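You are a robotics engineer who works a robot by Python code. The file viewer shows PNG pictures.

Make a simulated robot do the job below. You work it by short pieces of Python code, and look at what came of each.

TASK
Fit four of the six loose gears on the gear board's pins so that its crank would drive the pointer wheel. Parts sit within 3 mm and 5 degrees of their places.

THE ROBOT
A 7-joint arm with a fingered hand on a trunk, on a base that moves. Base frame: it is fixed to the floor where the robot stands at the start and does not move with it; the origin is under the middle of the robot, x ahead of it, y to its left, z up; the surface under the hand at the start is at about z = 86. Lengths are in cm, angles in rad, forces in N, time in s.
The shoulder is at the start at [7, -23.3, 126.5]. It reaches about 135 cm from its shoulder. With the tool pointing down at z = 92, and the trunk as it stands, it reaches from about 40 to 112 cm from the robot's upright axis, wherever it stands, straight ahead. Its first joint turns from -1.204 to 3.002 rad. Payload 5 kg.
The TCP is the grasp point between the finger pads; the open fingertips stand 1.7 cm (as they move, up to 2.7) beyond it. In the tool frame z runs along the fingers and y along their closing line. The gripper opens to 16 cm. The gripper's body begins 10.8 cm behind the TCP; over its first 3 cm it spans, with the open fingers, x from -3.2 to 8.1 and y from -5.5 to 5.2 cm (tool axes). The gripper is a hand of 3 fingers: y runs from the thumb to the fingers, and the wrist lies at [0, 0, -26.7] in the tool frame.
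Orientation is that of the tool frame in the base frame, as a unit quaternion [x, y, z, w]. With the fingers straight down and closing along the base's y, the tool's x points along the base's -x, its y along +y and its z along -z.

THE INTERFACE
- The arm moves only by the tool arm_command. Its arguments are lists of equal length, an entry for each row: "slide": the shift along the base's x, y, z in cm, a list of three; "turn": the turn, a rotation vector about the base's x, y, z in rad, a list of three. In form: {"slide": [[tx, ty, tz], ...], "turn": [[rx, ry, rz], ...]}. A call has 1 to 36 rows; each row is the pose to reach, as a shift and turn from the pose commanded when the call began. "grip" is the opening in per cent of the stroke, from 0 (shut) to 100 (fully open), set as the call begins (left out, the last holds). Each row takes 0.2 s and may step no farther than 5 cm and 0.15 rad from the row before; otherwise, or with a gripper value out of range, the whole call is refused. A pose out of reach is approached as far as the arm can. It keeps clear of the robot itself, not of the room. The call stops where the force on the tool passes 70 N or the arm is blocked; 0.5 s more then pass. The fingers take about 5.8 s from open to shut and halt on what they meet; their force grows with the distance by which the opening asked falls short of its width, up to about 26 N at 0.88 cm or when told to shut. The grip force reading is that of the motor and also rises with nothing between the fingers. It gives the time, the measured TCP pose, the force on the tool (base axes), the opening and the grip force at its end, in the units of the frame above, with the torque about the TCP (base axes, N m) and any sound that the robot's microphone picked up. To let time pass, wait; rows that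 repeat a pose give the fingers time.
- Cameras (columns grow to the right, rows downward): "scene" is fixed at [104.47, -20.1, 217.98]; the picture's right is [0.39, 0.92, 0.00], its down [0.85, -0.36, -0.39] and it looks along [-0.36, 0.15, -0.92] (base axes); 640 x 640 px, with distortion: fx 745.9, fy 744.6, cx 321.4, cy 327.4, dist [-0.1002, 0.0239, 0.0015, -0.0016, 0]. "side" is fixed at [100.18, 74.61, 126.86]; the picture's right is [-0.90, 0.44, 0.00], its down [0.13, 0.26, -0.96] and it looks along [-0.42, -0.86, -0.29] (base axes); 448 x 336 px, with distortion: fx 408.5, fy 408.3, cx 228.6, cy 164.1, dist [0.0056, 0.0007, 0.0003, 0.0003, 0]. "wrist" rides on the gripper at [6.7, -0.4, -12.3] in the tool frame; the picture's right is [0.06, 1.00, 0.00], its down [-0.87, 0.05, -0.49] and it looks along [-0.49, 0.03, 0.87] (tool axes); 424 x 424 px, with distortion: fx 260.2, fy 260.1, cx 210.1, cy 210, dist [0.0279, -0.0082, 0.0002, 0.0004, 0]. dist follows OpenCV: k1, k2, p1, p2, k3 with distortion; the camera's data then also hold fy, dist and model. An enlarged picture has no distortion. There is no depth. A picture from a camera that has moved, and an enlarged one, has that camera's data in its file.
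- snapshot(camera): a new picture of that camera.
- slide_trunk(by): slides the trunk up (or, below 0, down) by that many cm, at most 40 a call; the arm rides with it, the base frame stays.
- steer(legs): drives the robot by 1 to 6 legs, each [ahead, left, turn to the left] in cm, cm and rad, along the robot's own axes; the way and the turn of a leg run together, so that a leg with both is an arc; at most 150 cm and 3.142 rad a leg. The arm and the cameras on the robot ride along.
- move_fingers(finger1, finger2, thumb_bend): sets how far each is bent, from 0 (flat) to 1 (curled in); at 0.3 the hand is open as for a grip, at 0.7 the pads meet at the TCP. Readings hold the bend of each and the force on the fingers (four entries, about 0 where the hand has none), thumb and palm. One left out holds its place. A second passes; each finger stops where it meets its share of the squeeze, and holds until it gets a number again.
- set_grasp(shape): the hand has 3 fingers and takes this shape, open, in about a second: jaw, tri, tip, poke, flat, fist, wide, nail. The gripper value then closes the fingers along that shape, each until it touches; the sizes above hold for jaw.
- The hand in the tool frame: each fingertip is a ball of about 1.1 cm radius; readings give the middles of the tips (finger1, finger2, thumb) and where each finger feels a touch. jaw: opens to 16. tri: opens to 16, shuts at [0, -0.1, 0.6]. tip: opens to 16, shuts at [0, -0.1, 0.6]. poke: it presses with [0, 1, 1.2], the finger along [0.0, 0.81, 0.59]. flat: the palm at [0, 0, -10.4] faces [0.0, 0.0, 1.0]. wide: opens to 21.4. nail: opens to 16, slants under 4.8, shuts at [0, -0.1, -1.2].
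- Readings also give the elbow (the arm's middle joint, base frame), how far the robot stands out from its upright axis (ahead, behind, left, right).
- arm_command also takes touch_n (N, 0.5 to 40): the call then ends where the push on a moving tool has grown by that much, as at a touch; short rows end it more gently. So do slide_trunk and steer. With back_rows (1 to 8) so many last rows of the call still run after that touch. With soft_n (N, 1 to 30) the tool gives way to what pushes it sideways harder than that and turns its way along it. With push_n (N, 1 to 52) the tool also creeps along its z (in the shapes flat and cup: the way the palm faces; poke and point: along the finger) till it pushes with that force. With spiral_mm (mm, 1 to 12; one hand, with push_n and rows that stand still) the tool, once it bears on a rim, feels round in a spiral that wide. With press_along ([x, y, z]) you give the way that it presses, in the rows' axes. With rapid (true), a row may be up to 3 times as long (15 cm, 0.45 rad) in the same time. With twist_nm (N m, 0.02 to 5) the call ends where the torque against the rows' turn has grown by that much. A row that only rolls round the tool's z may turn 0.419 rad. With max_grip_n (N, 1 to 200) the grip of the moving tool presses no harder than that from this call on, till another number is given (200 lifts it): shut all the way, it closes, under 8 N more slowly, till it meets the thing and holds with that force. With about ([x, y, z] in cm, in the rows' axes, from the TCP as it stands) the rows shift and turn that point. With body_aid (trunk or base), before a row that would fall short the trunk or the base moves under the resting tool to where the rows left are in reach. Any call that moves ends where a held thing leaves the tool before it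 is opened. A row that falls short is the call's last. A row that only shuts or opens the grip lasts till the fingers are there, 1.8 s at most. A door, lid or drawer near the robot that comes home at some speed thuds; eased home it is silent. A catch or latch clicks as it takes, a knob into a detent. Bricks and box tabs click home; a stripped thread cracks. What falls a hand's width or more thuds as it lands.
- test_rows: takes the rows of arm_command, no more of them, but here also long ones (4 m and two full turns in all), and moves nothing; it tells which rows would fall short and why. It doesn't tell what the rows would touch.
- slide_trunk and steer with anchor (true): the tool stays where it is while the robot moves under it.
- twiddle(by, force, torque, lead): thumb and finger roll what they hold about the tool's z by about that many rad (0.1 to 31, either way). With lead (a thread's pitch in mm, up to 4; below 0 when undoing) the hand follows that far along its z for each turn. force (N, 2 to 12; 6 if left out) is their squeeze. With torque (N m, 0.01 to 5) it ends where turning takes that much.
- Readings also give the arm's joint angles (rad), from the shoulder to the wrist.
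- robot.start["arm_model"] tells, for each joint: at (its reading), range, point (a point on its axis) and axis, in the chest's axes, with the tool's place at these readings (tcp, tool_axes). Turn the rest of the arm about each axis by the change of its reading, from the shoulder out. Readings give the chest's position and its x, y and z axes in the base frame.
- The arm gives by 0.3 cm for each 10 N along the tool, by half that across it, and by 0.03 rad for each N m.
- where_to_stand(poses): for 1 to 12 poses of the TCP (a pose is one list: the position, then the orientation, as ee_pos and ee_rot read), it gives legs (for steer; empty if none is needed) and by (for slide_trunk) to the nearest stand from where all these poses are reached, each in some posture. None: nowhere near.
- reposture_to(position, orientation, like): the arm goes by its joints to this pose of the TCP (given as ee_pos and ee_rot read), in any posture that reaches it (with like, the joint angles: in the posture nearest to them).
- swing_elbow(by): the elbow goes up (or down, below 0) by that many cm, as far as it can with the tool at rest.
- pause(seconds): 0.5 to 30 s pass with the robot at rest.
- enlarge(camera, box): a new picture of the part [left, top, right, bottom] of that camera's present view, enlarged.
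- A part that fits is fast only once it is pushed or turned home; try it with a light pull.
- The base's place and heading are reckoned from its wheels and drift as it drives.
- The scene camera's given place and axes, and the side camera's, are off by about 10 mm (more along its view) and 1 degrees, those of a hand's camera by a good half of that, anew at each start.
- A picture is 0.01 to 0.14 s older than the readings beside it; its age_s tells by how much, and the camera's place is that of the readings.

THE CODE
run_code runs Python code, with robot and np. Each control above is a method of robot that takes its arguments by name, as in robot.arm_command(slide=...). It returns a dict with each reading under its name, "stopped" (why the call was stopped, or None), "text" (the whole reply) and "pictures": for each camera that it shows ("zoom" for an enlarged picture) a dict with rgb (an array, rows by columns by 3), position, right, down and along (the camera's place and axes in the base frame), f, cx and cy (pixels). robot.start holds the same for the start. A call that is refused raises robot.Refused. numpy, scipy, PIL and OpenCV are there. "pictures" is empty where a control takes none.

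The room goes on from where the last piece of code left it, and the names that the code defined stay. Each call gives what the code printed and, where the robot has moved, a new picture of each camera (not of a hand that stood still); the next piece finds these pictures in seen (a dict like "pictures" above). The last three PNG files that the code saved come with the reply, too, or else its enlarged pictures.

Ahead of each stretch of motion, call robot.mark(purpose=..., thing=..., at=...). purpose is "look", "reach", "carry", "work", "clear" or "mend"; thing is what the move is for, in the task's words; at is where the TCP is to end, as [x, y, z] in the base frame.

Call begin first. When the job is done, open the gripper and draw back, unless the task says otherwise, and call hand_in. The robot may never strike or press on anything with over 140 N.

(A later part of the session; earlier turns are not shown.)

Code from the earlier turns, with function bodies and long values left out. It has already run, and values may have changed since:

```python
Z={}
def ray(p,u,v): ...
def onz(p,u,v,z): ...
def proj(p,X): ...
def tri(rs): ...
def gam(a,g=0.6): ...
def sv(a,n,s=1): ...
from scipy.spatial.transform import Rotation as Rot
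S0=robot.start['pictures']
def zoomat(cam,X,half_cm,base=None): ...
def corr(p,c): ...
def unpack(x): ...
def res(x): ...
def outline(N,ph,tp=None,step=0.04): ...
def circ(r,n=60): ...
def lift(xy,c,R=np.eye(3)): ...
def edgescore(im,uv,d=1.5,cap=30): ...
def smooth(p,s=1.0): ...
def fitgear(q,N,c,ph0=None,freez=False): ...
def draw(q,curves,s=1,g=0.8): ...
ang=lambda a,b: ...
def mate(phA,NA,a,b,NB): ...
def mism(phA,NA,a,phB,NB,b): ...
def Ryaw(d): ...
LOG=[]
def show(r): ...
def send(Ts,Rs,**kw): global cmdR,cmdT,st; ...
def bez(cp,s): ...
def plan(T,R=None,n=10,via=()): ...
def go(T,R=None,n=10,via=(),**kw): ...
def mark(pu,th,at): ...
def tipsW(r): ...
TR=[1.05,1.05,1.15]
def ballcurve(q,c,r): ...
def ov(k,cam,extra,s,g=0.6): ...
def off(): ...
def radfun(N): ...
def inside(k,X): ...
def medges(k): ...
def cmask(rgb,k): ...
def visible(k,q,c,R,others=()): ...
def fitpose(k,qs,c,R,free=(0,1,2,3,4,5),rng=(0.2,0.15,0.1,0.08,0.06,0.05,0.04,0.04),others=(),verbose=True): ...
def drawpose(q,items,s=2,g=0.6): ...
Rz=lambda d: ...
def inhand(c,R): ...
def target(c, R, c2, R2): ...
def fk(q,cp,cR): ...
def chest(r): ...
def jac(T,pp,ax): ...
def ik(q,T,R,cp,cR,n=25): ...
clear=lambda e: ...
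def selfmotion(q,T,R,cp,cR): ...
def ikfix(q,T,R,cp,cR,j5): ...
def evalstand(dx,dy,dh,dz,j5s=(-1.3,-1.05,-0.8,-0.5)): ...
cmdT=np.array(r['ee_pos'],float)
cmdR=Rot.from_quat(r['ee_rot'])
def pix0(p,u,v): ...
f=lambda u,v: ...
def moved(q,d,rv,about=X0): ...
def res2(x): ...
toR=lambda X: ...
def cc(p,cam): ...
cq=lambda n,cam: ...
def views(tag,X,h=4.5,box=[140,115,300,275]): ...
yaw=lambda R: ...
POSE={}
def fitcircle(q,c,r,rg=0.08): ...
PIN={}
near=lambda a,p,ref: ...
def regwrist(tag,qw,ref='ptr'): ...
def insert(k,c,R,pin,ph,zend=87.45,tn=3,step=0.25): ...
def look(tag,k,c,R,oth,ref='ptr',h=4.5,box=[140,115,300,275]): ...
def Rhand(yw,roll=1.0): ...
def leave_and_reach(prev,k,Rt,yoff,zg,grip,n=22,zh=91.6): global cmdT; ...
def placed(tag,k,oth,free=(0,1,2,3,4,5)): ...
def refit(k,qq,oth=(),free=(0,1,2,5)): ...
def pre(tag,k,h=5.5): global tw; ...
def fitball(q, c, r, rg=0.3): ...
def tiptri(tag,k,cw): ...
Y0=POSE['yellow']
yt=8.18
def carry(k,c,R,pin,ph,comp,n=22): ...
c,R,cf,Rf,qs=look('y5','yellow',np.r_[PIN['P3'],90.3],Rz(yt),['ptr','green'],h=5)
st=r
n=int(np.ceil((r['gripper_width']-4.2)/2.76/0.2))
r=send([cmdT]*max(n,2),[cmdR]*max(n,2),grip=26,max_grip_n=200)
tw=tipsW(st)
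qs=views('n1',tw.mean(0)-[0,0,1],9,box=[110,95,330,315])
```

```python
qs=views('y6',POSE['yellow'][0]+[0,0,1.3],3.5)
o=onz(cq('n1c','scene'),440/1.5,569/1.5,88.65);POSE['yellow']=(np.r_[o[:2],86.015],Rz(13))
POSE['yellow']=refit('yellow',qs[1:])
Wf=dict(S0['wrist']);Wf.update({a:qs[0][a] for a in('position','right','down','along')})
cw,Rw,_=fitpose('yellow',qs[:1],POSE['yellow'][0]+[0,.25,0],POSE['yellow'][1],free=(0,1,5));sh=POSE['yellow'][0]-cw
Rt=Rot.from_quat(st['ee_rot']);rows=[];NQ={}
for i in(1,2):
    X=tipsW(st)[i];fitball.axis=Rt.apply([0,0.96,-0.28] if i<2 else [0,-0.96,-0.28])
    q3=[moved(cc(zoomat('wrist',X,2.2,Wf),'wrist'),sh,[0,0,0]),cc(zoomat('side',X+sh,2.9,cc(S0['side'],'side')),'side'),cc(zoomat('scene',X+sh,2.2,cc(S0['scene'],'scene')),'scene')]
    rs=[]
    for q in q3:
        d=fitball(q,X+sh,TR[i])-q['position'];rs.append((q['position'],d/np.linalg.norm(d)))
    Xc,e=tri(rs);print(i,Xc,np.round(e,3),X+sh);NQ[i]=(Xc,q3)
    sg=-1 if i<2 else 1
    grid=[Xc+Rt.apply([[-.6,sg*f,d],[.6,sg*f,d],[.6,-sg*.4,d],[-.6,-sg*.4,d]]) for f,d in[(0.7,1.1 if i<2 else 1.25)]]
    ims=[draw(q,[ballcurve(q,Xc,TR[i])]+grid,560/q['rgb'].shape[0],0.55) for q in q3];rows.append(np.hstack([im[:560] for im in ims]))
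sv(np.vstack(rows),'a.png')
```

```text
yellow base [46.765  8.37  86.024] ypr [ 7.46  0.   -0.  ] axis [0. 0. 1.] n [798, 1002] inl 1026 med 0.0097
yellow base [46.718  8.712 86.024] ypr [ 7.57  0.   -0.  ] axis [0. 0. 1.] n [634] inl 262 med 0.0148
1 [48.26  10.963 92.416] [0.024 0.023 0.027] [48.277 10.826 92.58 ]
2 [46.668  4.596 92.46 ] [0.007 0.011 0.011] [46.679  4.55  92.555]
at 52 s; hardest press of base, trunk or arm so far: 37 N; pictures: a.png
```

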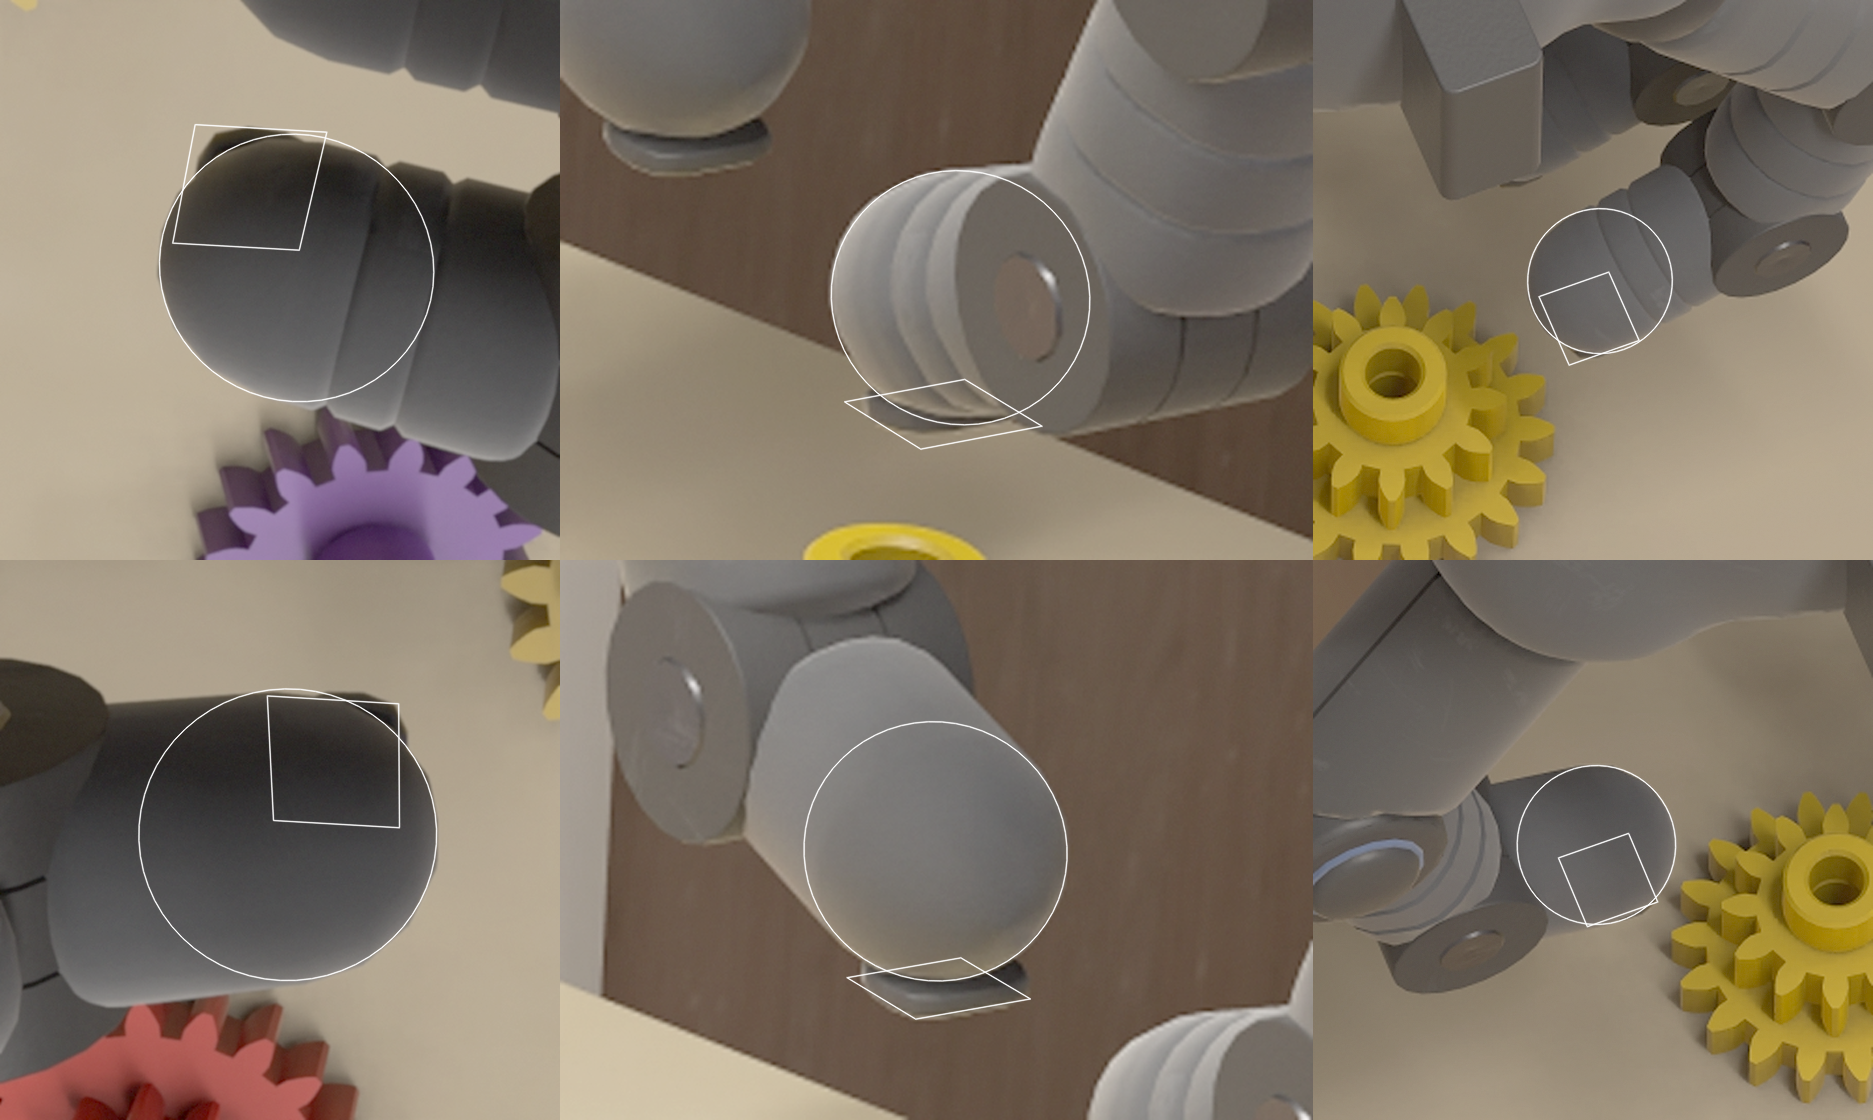

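```python
Rt=Rhand(22.46,-1.7);cg=POSE['yellow'][0]
T=np.r_[cg[:2],0]-Rt.apply([0,0.23,-1.2])+[0.03,0.33,0];T[2]=cmdT[2]-4.28
mark('mend','yellow gear',T)
Ts,Rs=plan(T,Rt,10)
_,Rs=plan(T,Rt,7);Rs+=[Rt]*3
r=send(Ts,Rs,grip=21,touch_n=2.5)
def pre(tag,k,idx=(0,1,2),ax=0.28):
    c,R=POSE[k];qs=views(tag,c+[0,0,1.5],5,box=[120,110,320,310])
    cw,Rw,_=fitpose(k,qs[:1],c+[0,.15,0],R,free=(0,1,5),rng=(.35,.3,.2,.15,.1,.08,.05,.04));sh=c-cw
    qs[0]=moved(qs[0],sh,[0,0,0]);Rt=Rot.from_quat(st['ee_rot']);Xs=[];Ry=Rz(-(Rt*Ryaw(0).inv()).as_euler('ZYX',degrees=True)[0])
    for i in idx:
        X=tipsW(st)[i]+sh;fitball.axis=Rt.apply([0,np.sqrt(1-ax*ax)*(1 if i<2 else -1),-ax]);rs=[]
        for q in qs:
            d=fitball(q,X,TR[i])-q['position'];rs.append((q['position'],d/np.linalg.norm(d)))
        Xc,e=tri(rs[:2]);Xs.append(Xc);X3,e3=tri(rs);print('tip',i,Ry.apply(Xc-c),round(e[0],3),'3v',Ry.apply(X3-c),np.round(e3,2),'reading',Ry.apply(X-c))
    ims=[draw(q,[ballcurve(q,X,TR[i]) for X,i in zip(Xs,idx)],s,0.6) for q,s in zip(qs,(2,2.6,1.2))]
    for im,n in zip(ims,'abc'):sv(im,n+'.png')
    return qs
print(r['finger forces'],r.get('touch'),cmdT)
qs=pre('y7','yellow',(1,2))
```

```text
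t 54.9 pos [46.98, 8.5, 86.98] ypr [22.49 -0.02 -1.64] F [-0.1, -0.2, 0.1] M [0.01, 0.0, -0.01] w 3.33 gf 0.1 stop None
[0.0, 0.0, 0.0, 0.0, 0.0, 0.0] None [46.896  8.455 87.01 ]
yellow base [46.841  8.535 86.024] ypr [ 7.29  0.   -0.  ] axis [0. 0. 1.] n [606] inl 285 med 0.013
tip 1 [1.604 2.558 2.039] 0.001 3v [1.605 2.555 2.037] [0.01 0.   0.01] reading [1.684 2.735 1.997]
tip 2 [ 0.124 -3.083  2.353] 0.016 3v [ 0.134 -3.073  2.356] [0.02 0.01 0.02] reading [ 0.104 -2.997  2.35 ]
at 55 s; hardest press of base, trunk or arm so far: 37 N; pictures: scene, wrist, side, a.png, b.png, c.png
```

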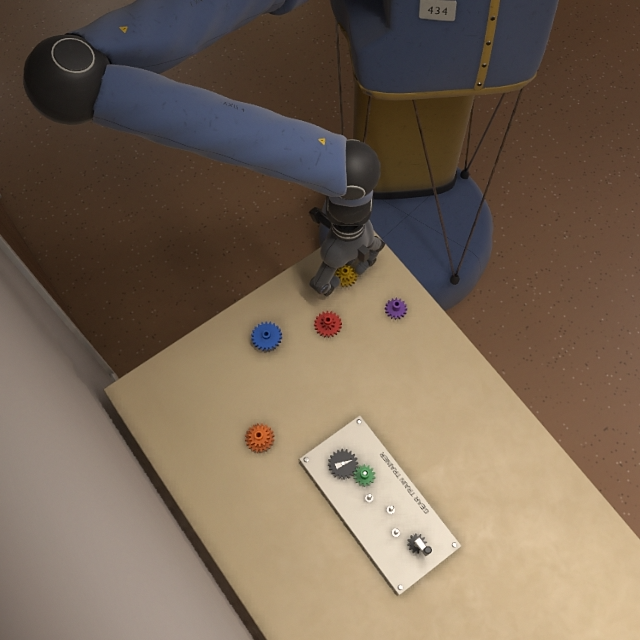

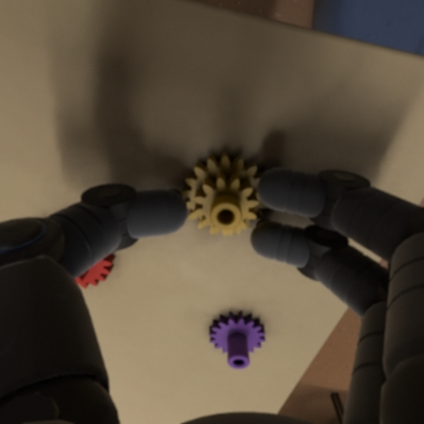

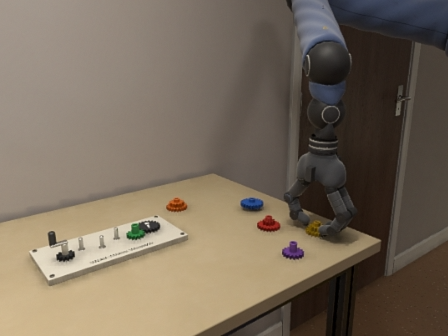

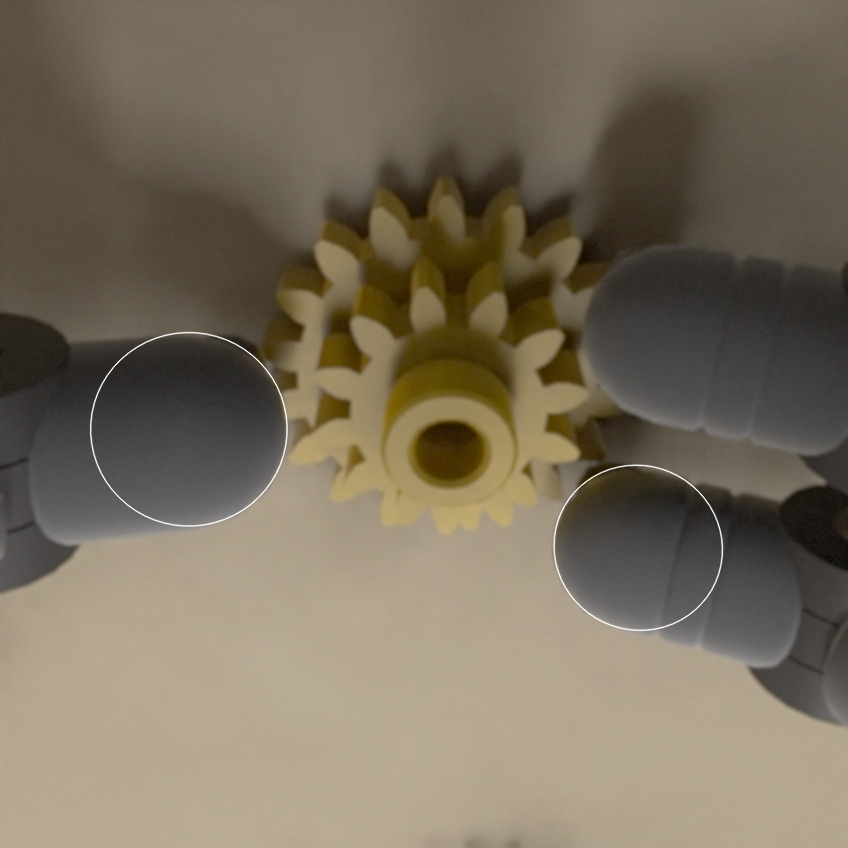

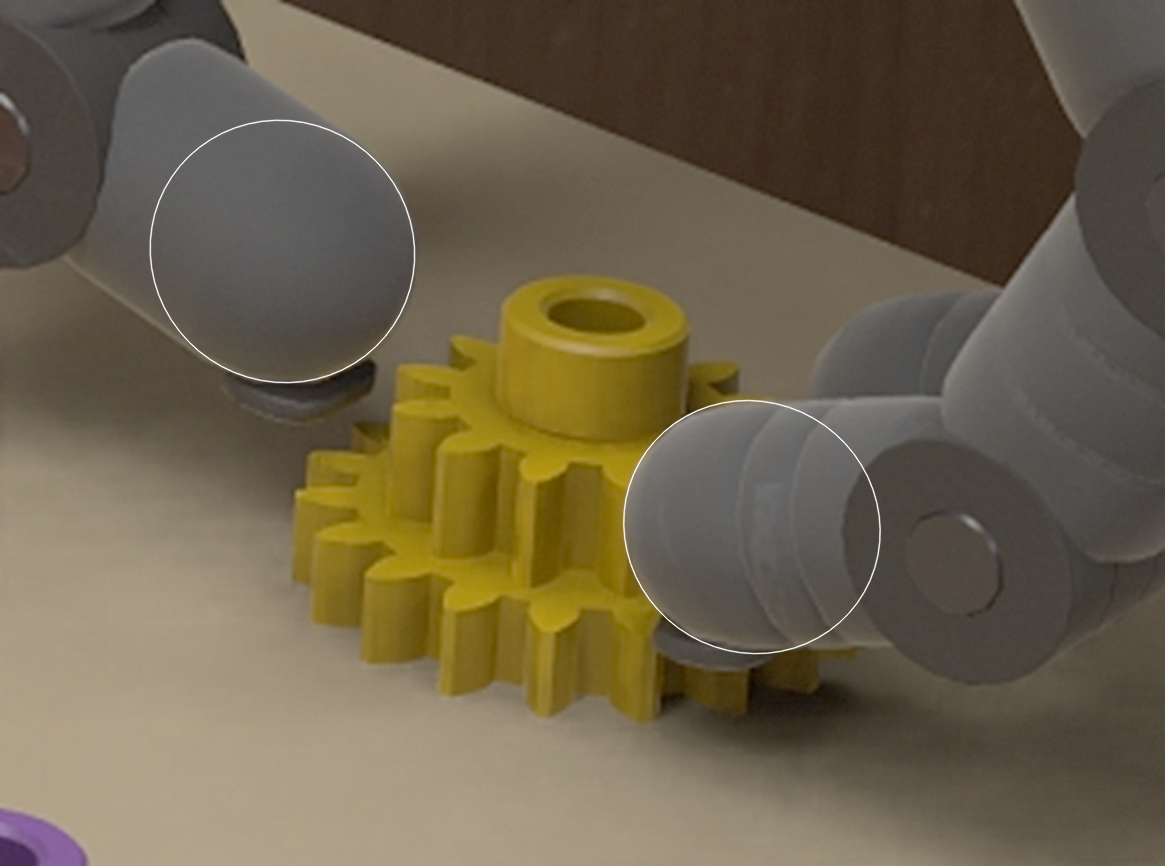

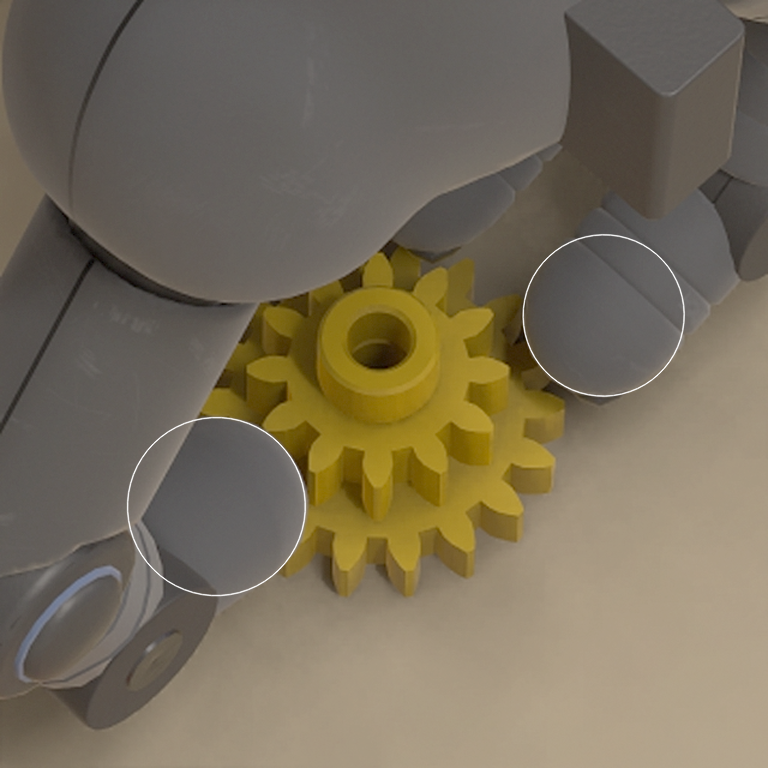

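```python
Rt=Rhand(22.46,-0.7);T=cmdT+Rz(22.46).apply([-0.11,0.04,0])+[0,0,-0.16]
r=send([T],[Rt]);print(r['finger forces'],r.get('touch'))
qs=pre('y8','yellow',(1,2))
```

```text
t 55.4 pos [46.84, 8.43, 86.85] ypr [22.37 -0.09 -0.72] F [-0.2, 1.4, 0.0] M [0.03, 0.03, -0.01] w 3.33 gf 0.0 stop None
[0.0, 0.0, 0.1, 0.0, 0.1, 0.1] None
yellow base [46.79   8.686 86.024] ypr [ 7.42  0.   -0.  ] axis [0. 0. 1.] n [607] inl 272 med 0.0128
tip 1 [1.425 2.552 1.949] 0.003 3v [1.423 2.544 1.945] [0.01 0.   0.01] reading [1.517 2.548 1.914]
tip 2 [-0.044 -3.089  2.184] 0.02 3v [-0.039 -3.086  2.185] [0.02 0.02 0.01] reading [-0.064 -3.189  2.173]
at 55 s; hardest press of base, trunk or arm so far: 37 N; pictures: scene, wrist, side, a.png, b.png, c.png
```

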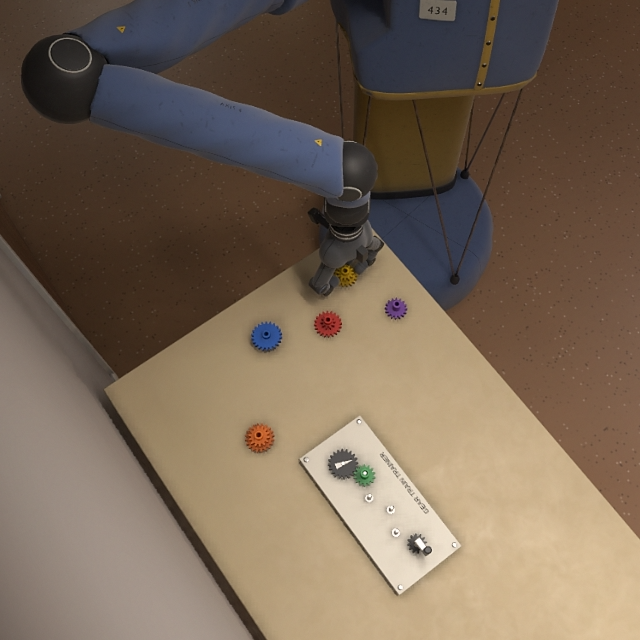

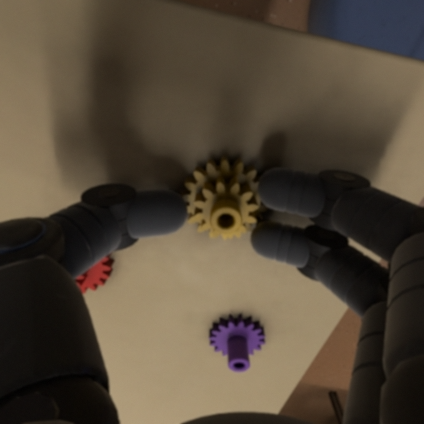

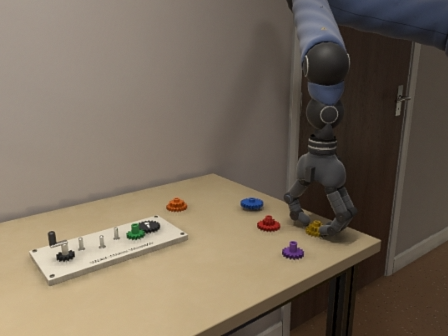

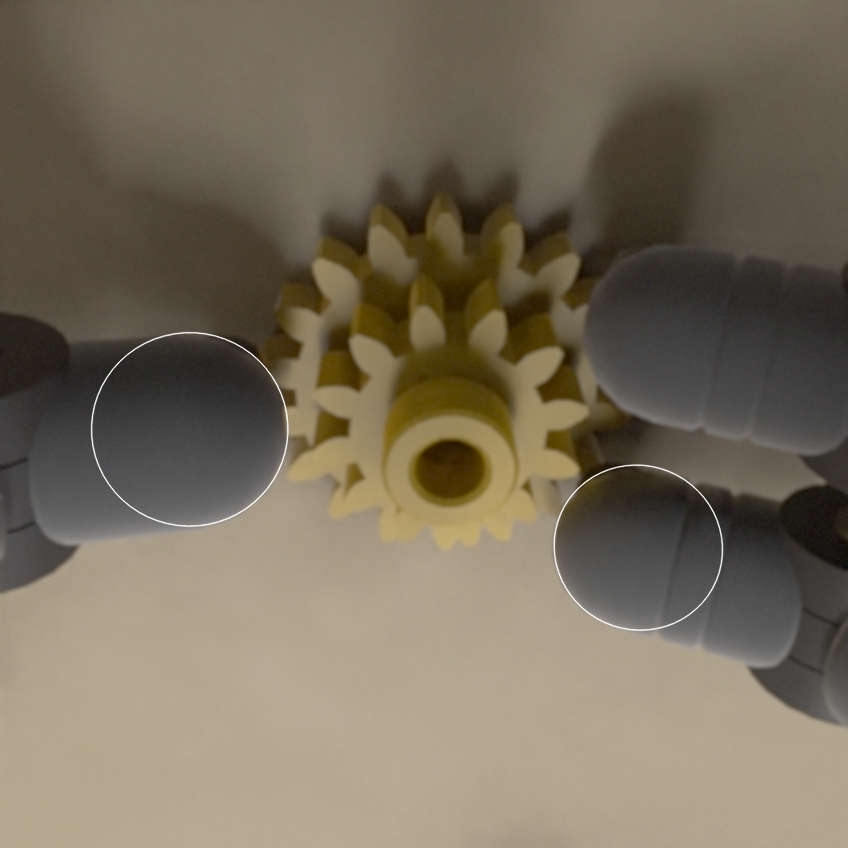

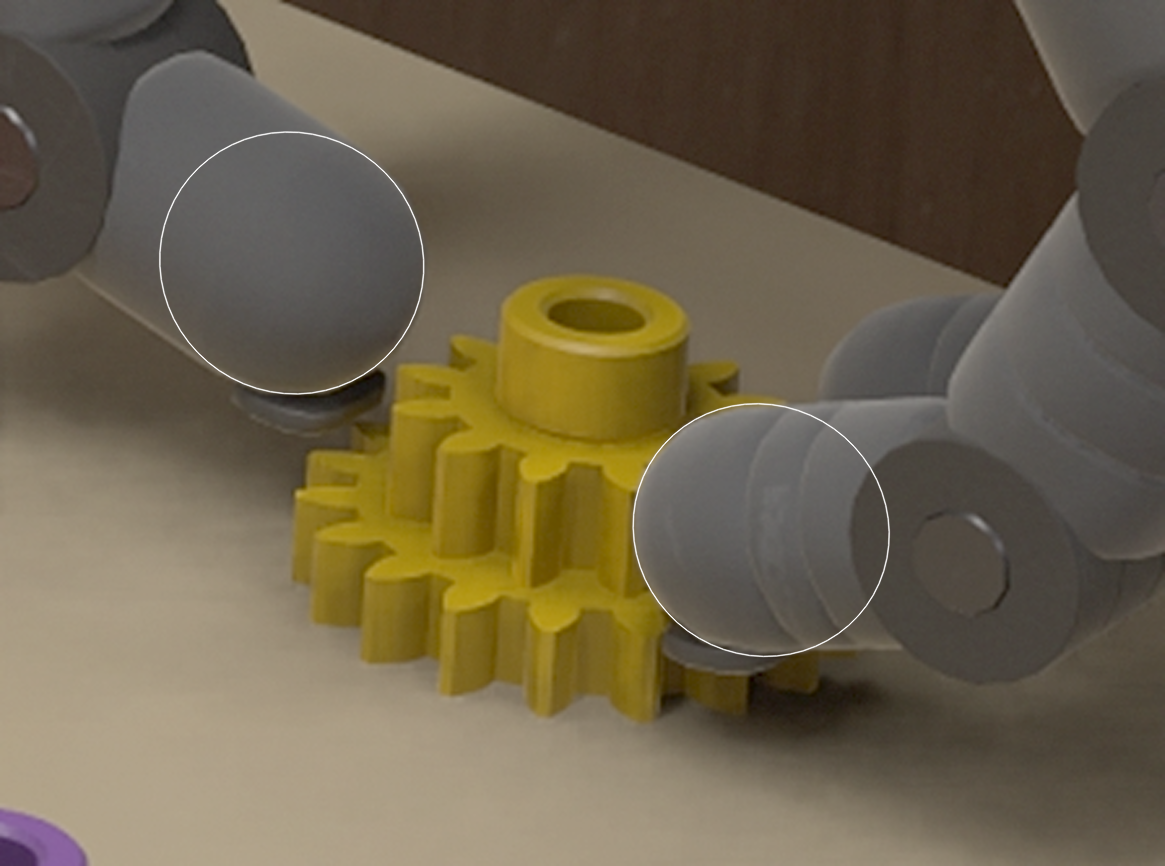

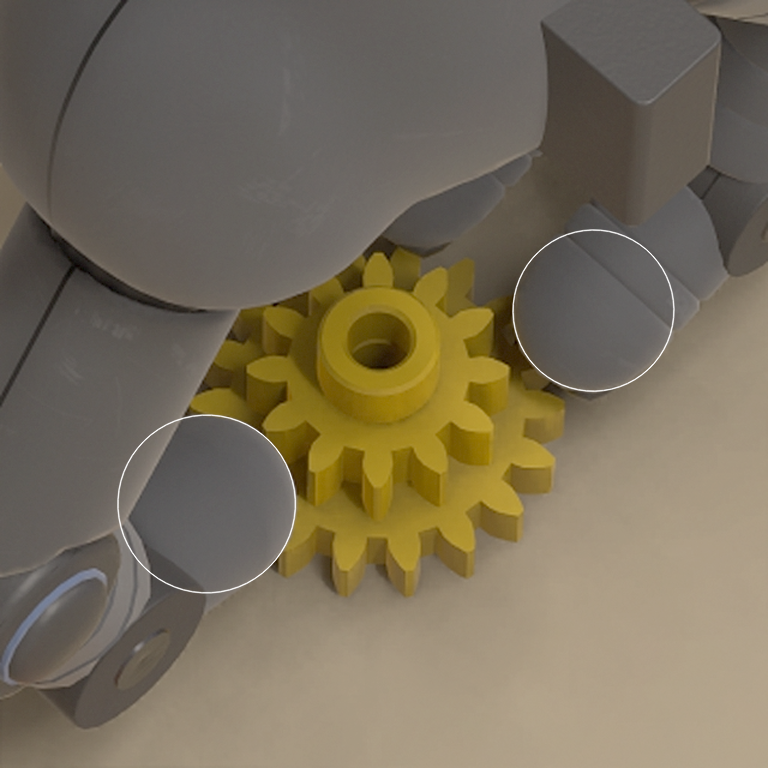

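```python
T=cmdT+[0.02,0.01,-0.05]
r=send([T]*6,[cmdR]*6,grip=10,max_grip_n=5)
print(r['fingertips'],r['finger forces'],r.get('touch'),r.get('mean force'))
qs=views('y9',POSE['yellow'][0]+[0,0,1.5],5)
POSE['yellow']=fitpose('yellow',qs[1:],*POSE['yellow'])[:2]
qs=pre('y9','yellow',(1,2))
```

```text
t 57.2 pos [46.85, 8.47, 86.88] ypr [22.49 -0.18 -0.85] F [-1.0, -0.1, 0.5] M [-0.03, -0.01, 0.01] w 2.29 gf 5.5 stop None
[[1.49, 2.04, -1.18], [-1.49, 2.12, -1.16], [0.03, -2.49, -1.37]] [2.0, 1.8, 0.1, 0.1, 3.9, 0.0] [[1.21, 1.28, -1.05], [-1.27, 1.35, -0.97], [-0.09, -1.63, -0.91]] [-0.08, -0.12, 0.21]
yellow base [46.804  8.263 86.046] ypr [7.3  0.32 0.64] axis [ 0.006 -0.011  1.   ] n [565, 686] inl 718 med 0.0111
yellow base [46.841  8.59  86.046] ypr [7.14 0.32 0.64] axis [ 0.006 -0.011  1.   ] n [532] inl 246 med 0.0126
tip 1 [1.448 2.051 2.023] 0.01 3v [1.44  2.041 2.021] [0.02 0.01 0.02] reading [1.449 2.023 1.967]
tip 2 [-0.033 -2.497  2.23 ] 0.011 3v [-0.021 -2.49   2.23 ] [0.02 0.01 0.01] reading [-0.072 -2.584  2.24 ]
at 57 s; hardest press of base, trunk or arm so far: 37 N; pictures: scene, wrist, side, a.png, b.png, c.png
```

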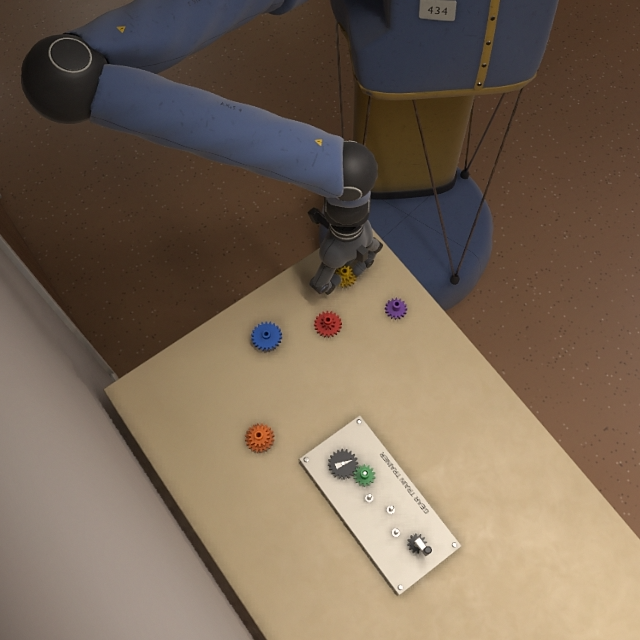

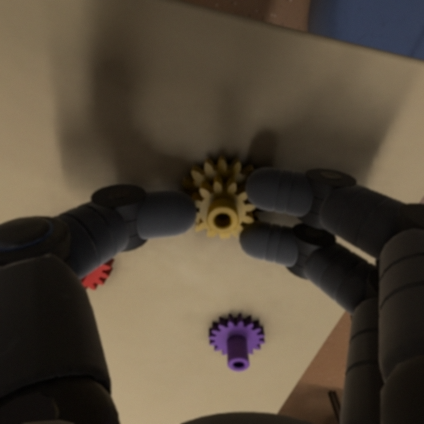

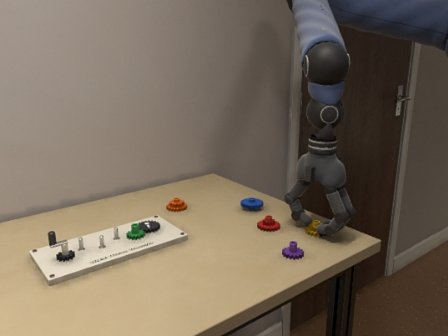

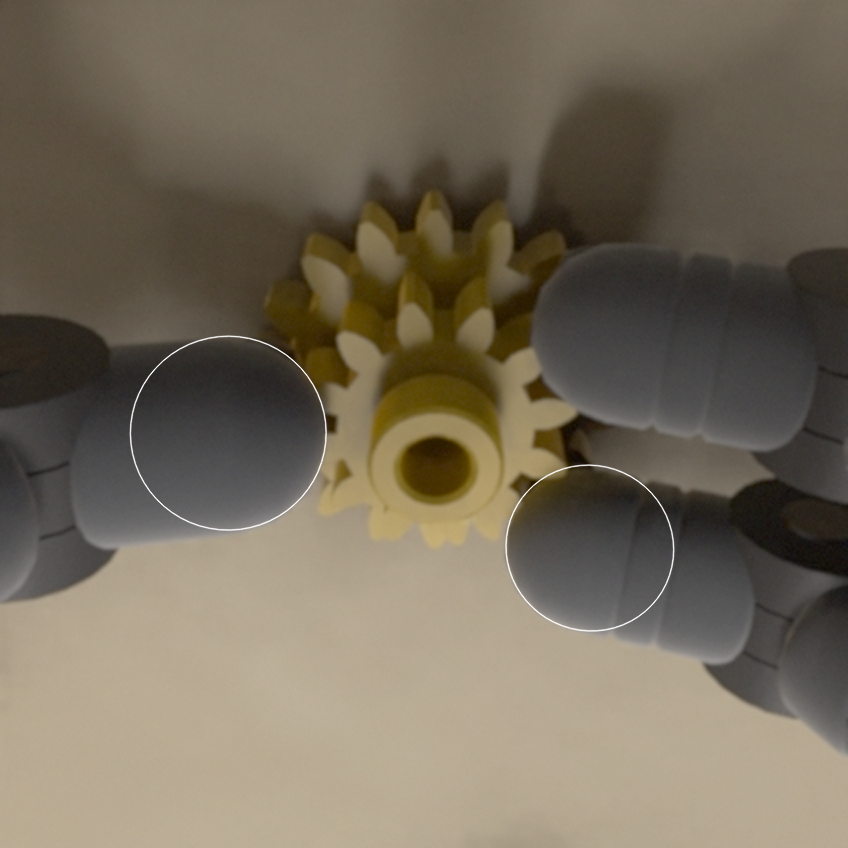

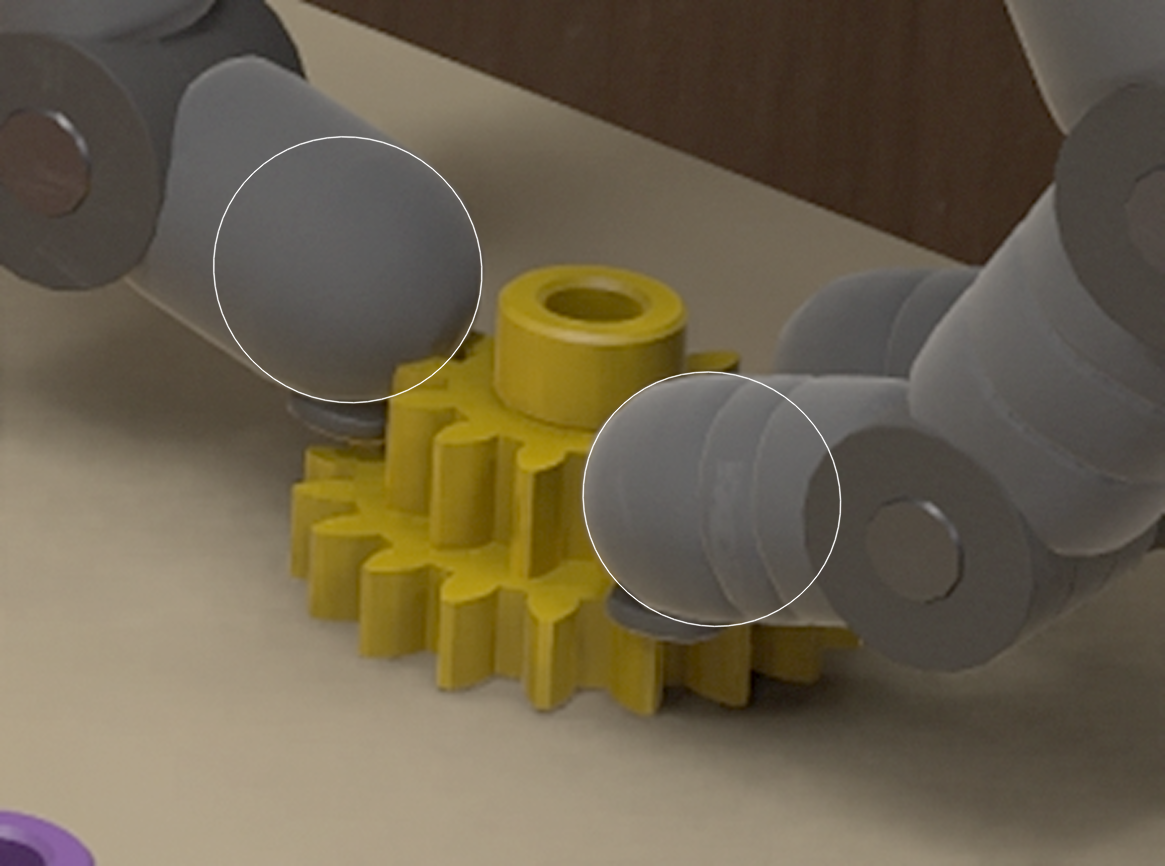

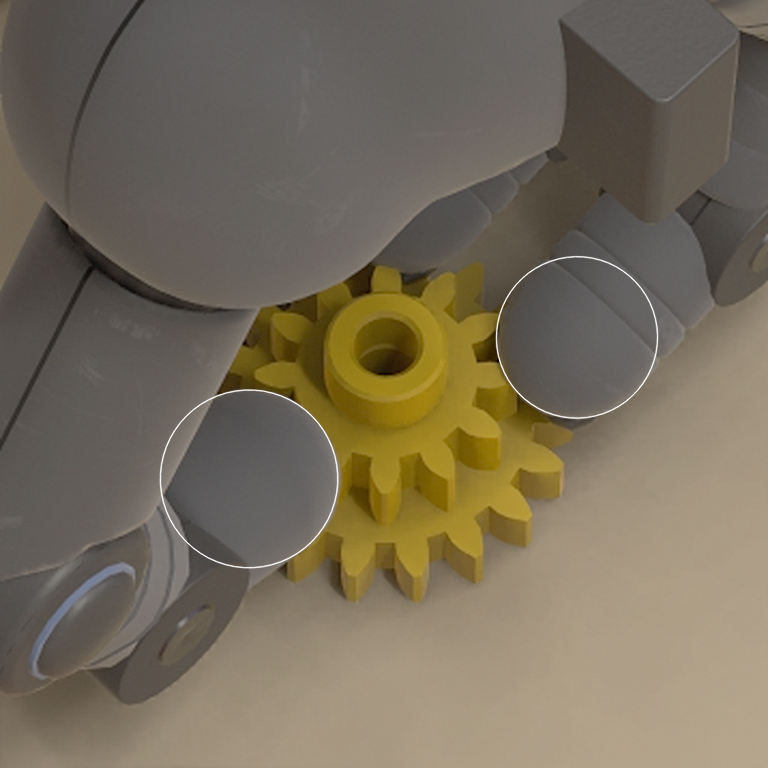

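```python
r=send([cmdT+[0,0,-d] for d in(0.15,0.3)],[cmdR]*2)
print(r['fingertips'],r['finger forces'],r.get('touch'),r.get('mean force'))
qs=views('y10',POSE['yellow'][0]+[0,0,1.5],5)
POSE['yellow']=fitpose('yellow',qs[1:],*POSE['yellow'])[:2]
qs=pre('y10','yellow',(1,2))
import os
for n in 'ac':os.remove(n+'.png')
```

```text
t 57.9 pos [46.83, 8.53, 86.71] ypr [22.49 -0.18 -0.85] F [0.1, -0.5, 6.2] M [-0.06, 0.0, 0.0] w 2.35 gf 5.0 stop None
[[1.49, 2.04, -1.18], [-1.49, 2.12, -1.16], [0.02, -2.34, -1.36]] [3.0, 2.8, 0.0, 0.1, 6.5, 0.0] [[1.26, 1.29, -1.17], [-1.2, 1.3, -1.08], [0.1, -1.6, -1.18]] None
yellow base [46.768  8.273 86.026] ypr [ 7.32  0.04 -0.05] axis [0.001 0.001 1.   ] n [546, 670] inl 709 med 0.0107
yellow base [46.737  8.527 86.026] ypr [ 7.18  0.04 -0.05] axis [0.001 0.001 1.   ] n [511] inl 240 med 0.0132
tip 1 [1.464 2.083 1.889] 0.0 3v [1.462 2.078 1.886] [0.01 0.   0.01] reading [1.573 2.104 1.817]
tip 2 [-0.029 -2.455  2.117] 0.014 3v [-0.019 -2.451  2.115] [0.02 0.02 0.01] reading [ 0.062 -2.352  2.078]
at 58 s; hardest press of base, trunk or arm so far: 37 N; pictures: scene, wrist, side, b.png
```

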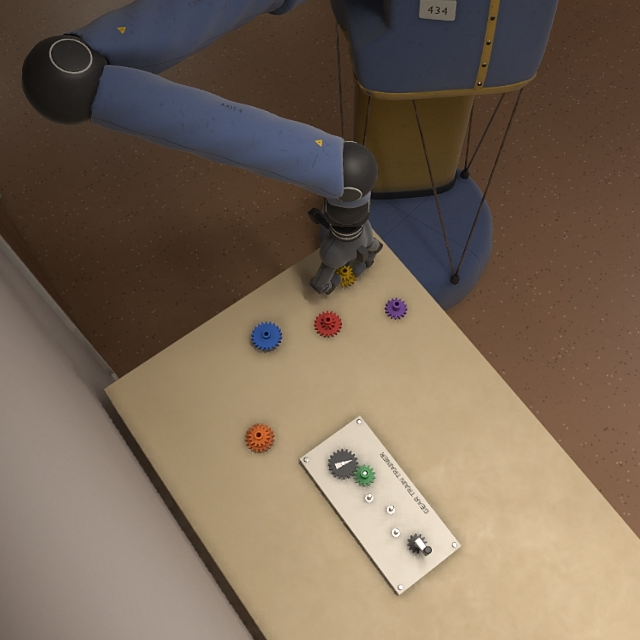

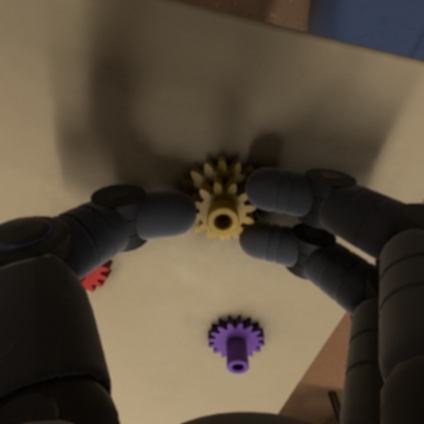

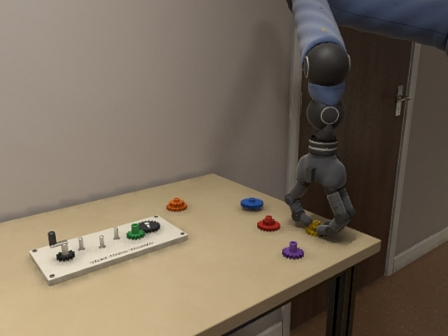

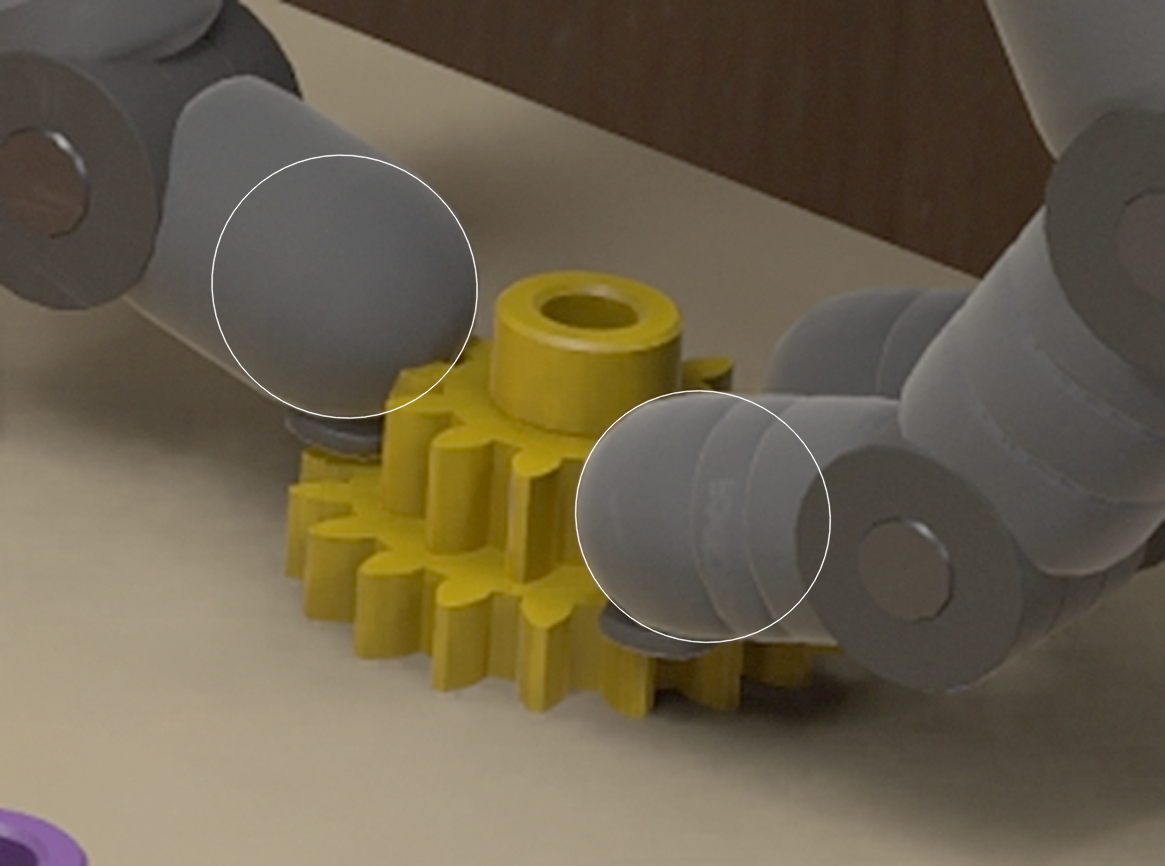

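```python
mark('carry','yellow gear',np.r_[PIN['P3']-[0,0.15],88.1])
r=send([cmdT+[0,0,d] for d in(0.15,0.3,0.42,0.54,0.66,0.78,0.9)],[cmdR]*7)
print(r['fingertips'],r['finger forces'],r.get('touch'),r.get('mean force'))
qs=views('y11',POSE['yellow'][0]+[0,0,1.9],5)
POSE['yellow']=fitpose('yellow',qs[1:],POSE['yellow'][0]+[0,0,.6],POSE['yellow'][1],rng=(.3,.25,.2,.15,.1,.08,.05,.04,.04))[:2]
qs=pre('y11','yellow',(1,2))
sv(drawpose(qs[1],[('yellow',*POSE['yellow'])],2),'b.png')
for n in 'ac':os.remove(n+'.png')
```

```text
t 59.8 pos [46.8, 8.47, 87.21] ypr [22.49 -0.18 -0.85] F [-0.7, 0.7, 0.1] M [0.04, 0.02, -0.01] w 2.24 gf 4.9 stop None
[[1.52, 2.04, -1.17], [-1.49, 2.12, -1.16], [-0.06, -2.42, -1.25]] [1.6, 1.2, 0.0, 0.0, 2.9, 0.0] [[1.19, 1.46, -0.73], [-1.22, 1.18, -0.87], [-0.09, -1.61, -0.25]] None
yellow base [46.799  8.421 86.407] ypr [7.37 2.71 7.31] axis [ 0.047 -0.127  0.991] n [524, 681] inl 707 med 0.0108
yellow base [46.759  8.7   86.407] ypr [7.53 2.73 7.31] axis [ 0.048 -0.127  0.991] n [532] inl 227 med 0.0144
tip 1 [1.446 1.848 2.144] 0.003 3v [1.43  1.838 2.145] [0.01 0.01 0.02] reading [1.437 1.909 1.936]
tip 2 [-0.036 -2.596  2.305] 0.0 3v [-0.027 -2.591  2.305] [0.01 0.   0.01] reading [ 0.006 -2.629  2.09 ]
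at 60 s; hardest press of base, trunk or arm so far: 37 N; pictures: scene, wrist, side, b.png
```

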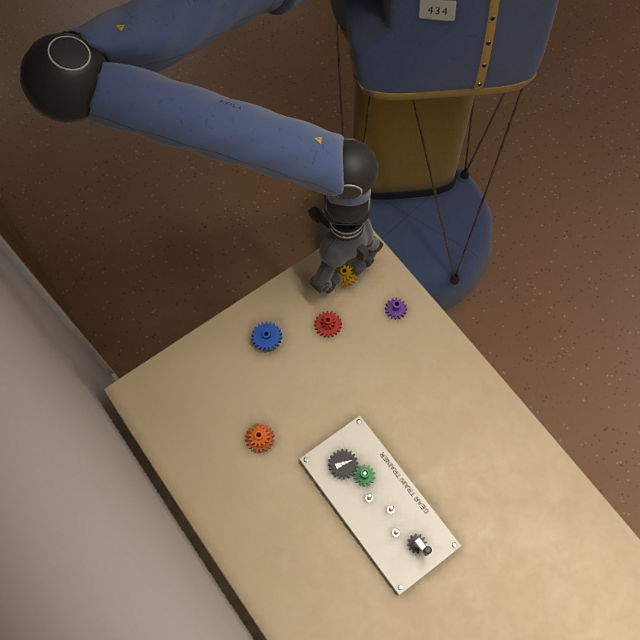

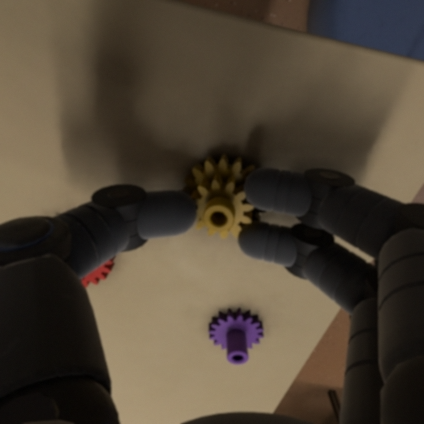

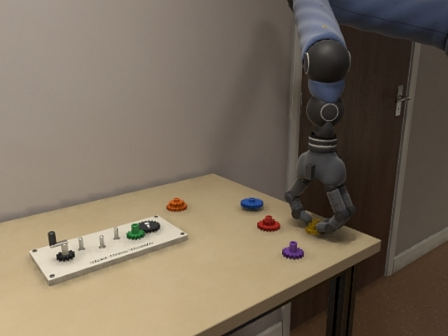

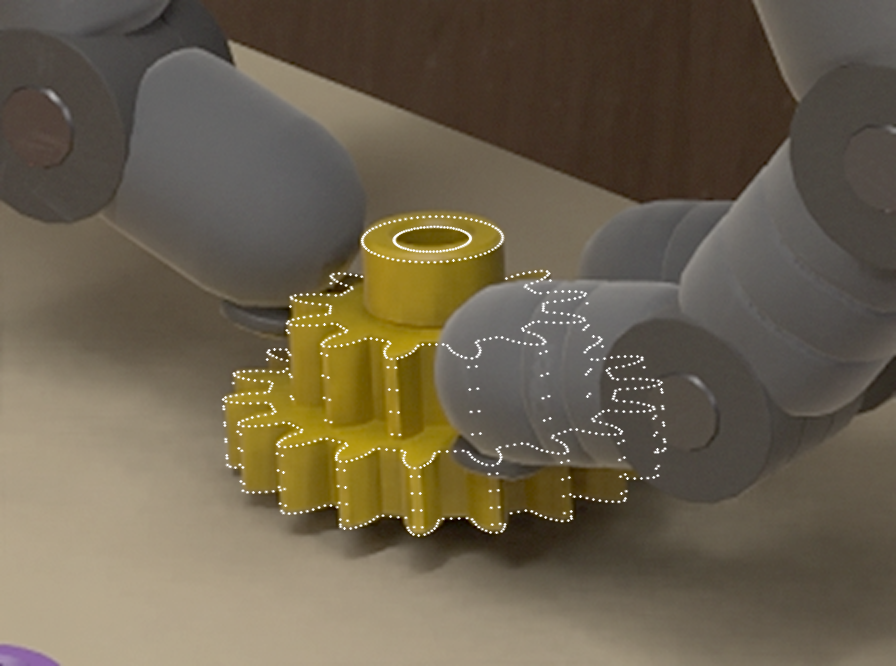

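```python
r=send([cmdT+[0,0,d] for d in np.linspace(0.05,0.35,7)],[cmdR]*7)
print(r['fingertips'],r['finger forces'],r.get('touch'),r.get('mean force'))
qs=views('y12',POSE['yellow'][0]+[0,0,1.7],5)
POSE['yellow']=fitpose('yellow',qs[1:],POSE['yellow'][0]+[0,0,.3],POSE['yellow'][1],rng=(.3,.25,.2,.15,.1,.08,.05,.04,.04))[:2]
qs=pre('y12','yellow',(1,2))
sv(drawpose(qs[1],[('yellow',*POSE['yellow'])],2),'b.png')
sv(gam(np.hstack([Z['y11w']['rgb'],Z['y12w']['rgb']])),'a.png',1.8);os.remove('c.png')
```

```text
t 61.6 pos [46.86, 8.44, 87.67] ypr [22.49 -0.18 -0.85] F [0.2, 0.4, 0.2] M [-0.02, 0.0, 0.0] w 2.16 gf 4.7 stop None
[[1.48, 2.12, -1.3], [-1.49, 2.12, -1.16], [-0.01, -2.36, -1.39]] [2.0, 1.9, 0.1, 0.1, 3.9, 0.1] [[1.16, 1.3, -0.69], [-1.24, 1.25, -0.92], [-0.2, -1.55, -0.27]] None
yellow base [46.806  8.433 86.818] ypr [7.31 3.03 6.47] axis [ 0.053 -0.112  0.992] n [545, 674] inl 703 med 0.0108
yellow base [46.868  8.724 86.818] ypr [7.49 3.05 6.46] axis [ 0.053 -0.112  0.992] n [516] inl 238 med 0.0139
tip 1 [1.468 1.857 2.107] 0.004 3v [1.454 1.847 2.108] [0.02 0.01 0.02] reading [1.37  1.877 1.985]
tip 2 [-0.034 -2.601  2.326] 0.013 3v [-0.019 -2.589  2.328] [0.03 0.01 0.02] reading [-0.111 -2.599  2.277]
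at 62 s; hardest press of base, trunk or arm so far: 37 N; pictures: scene, wrist, side, b.png, a.png
```

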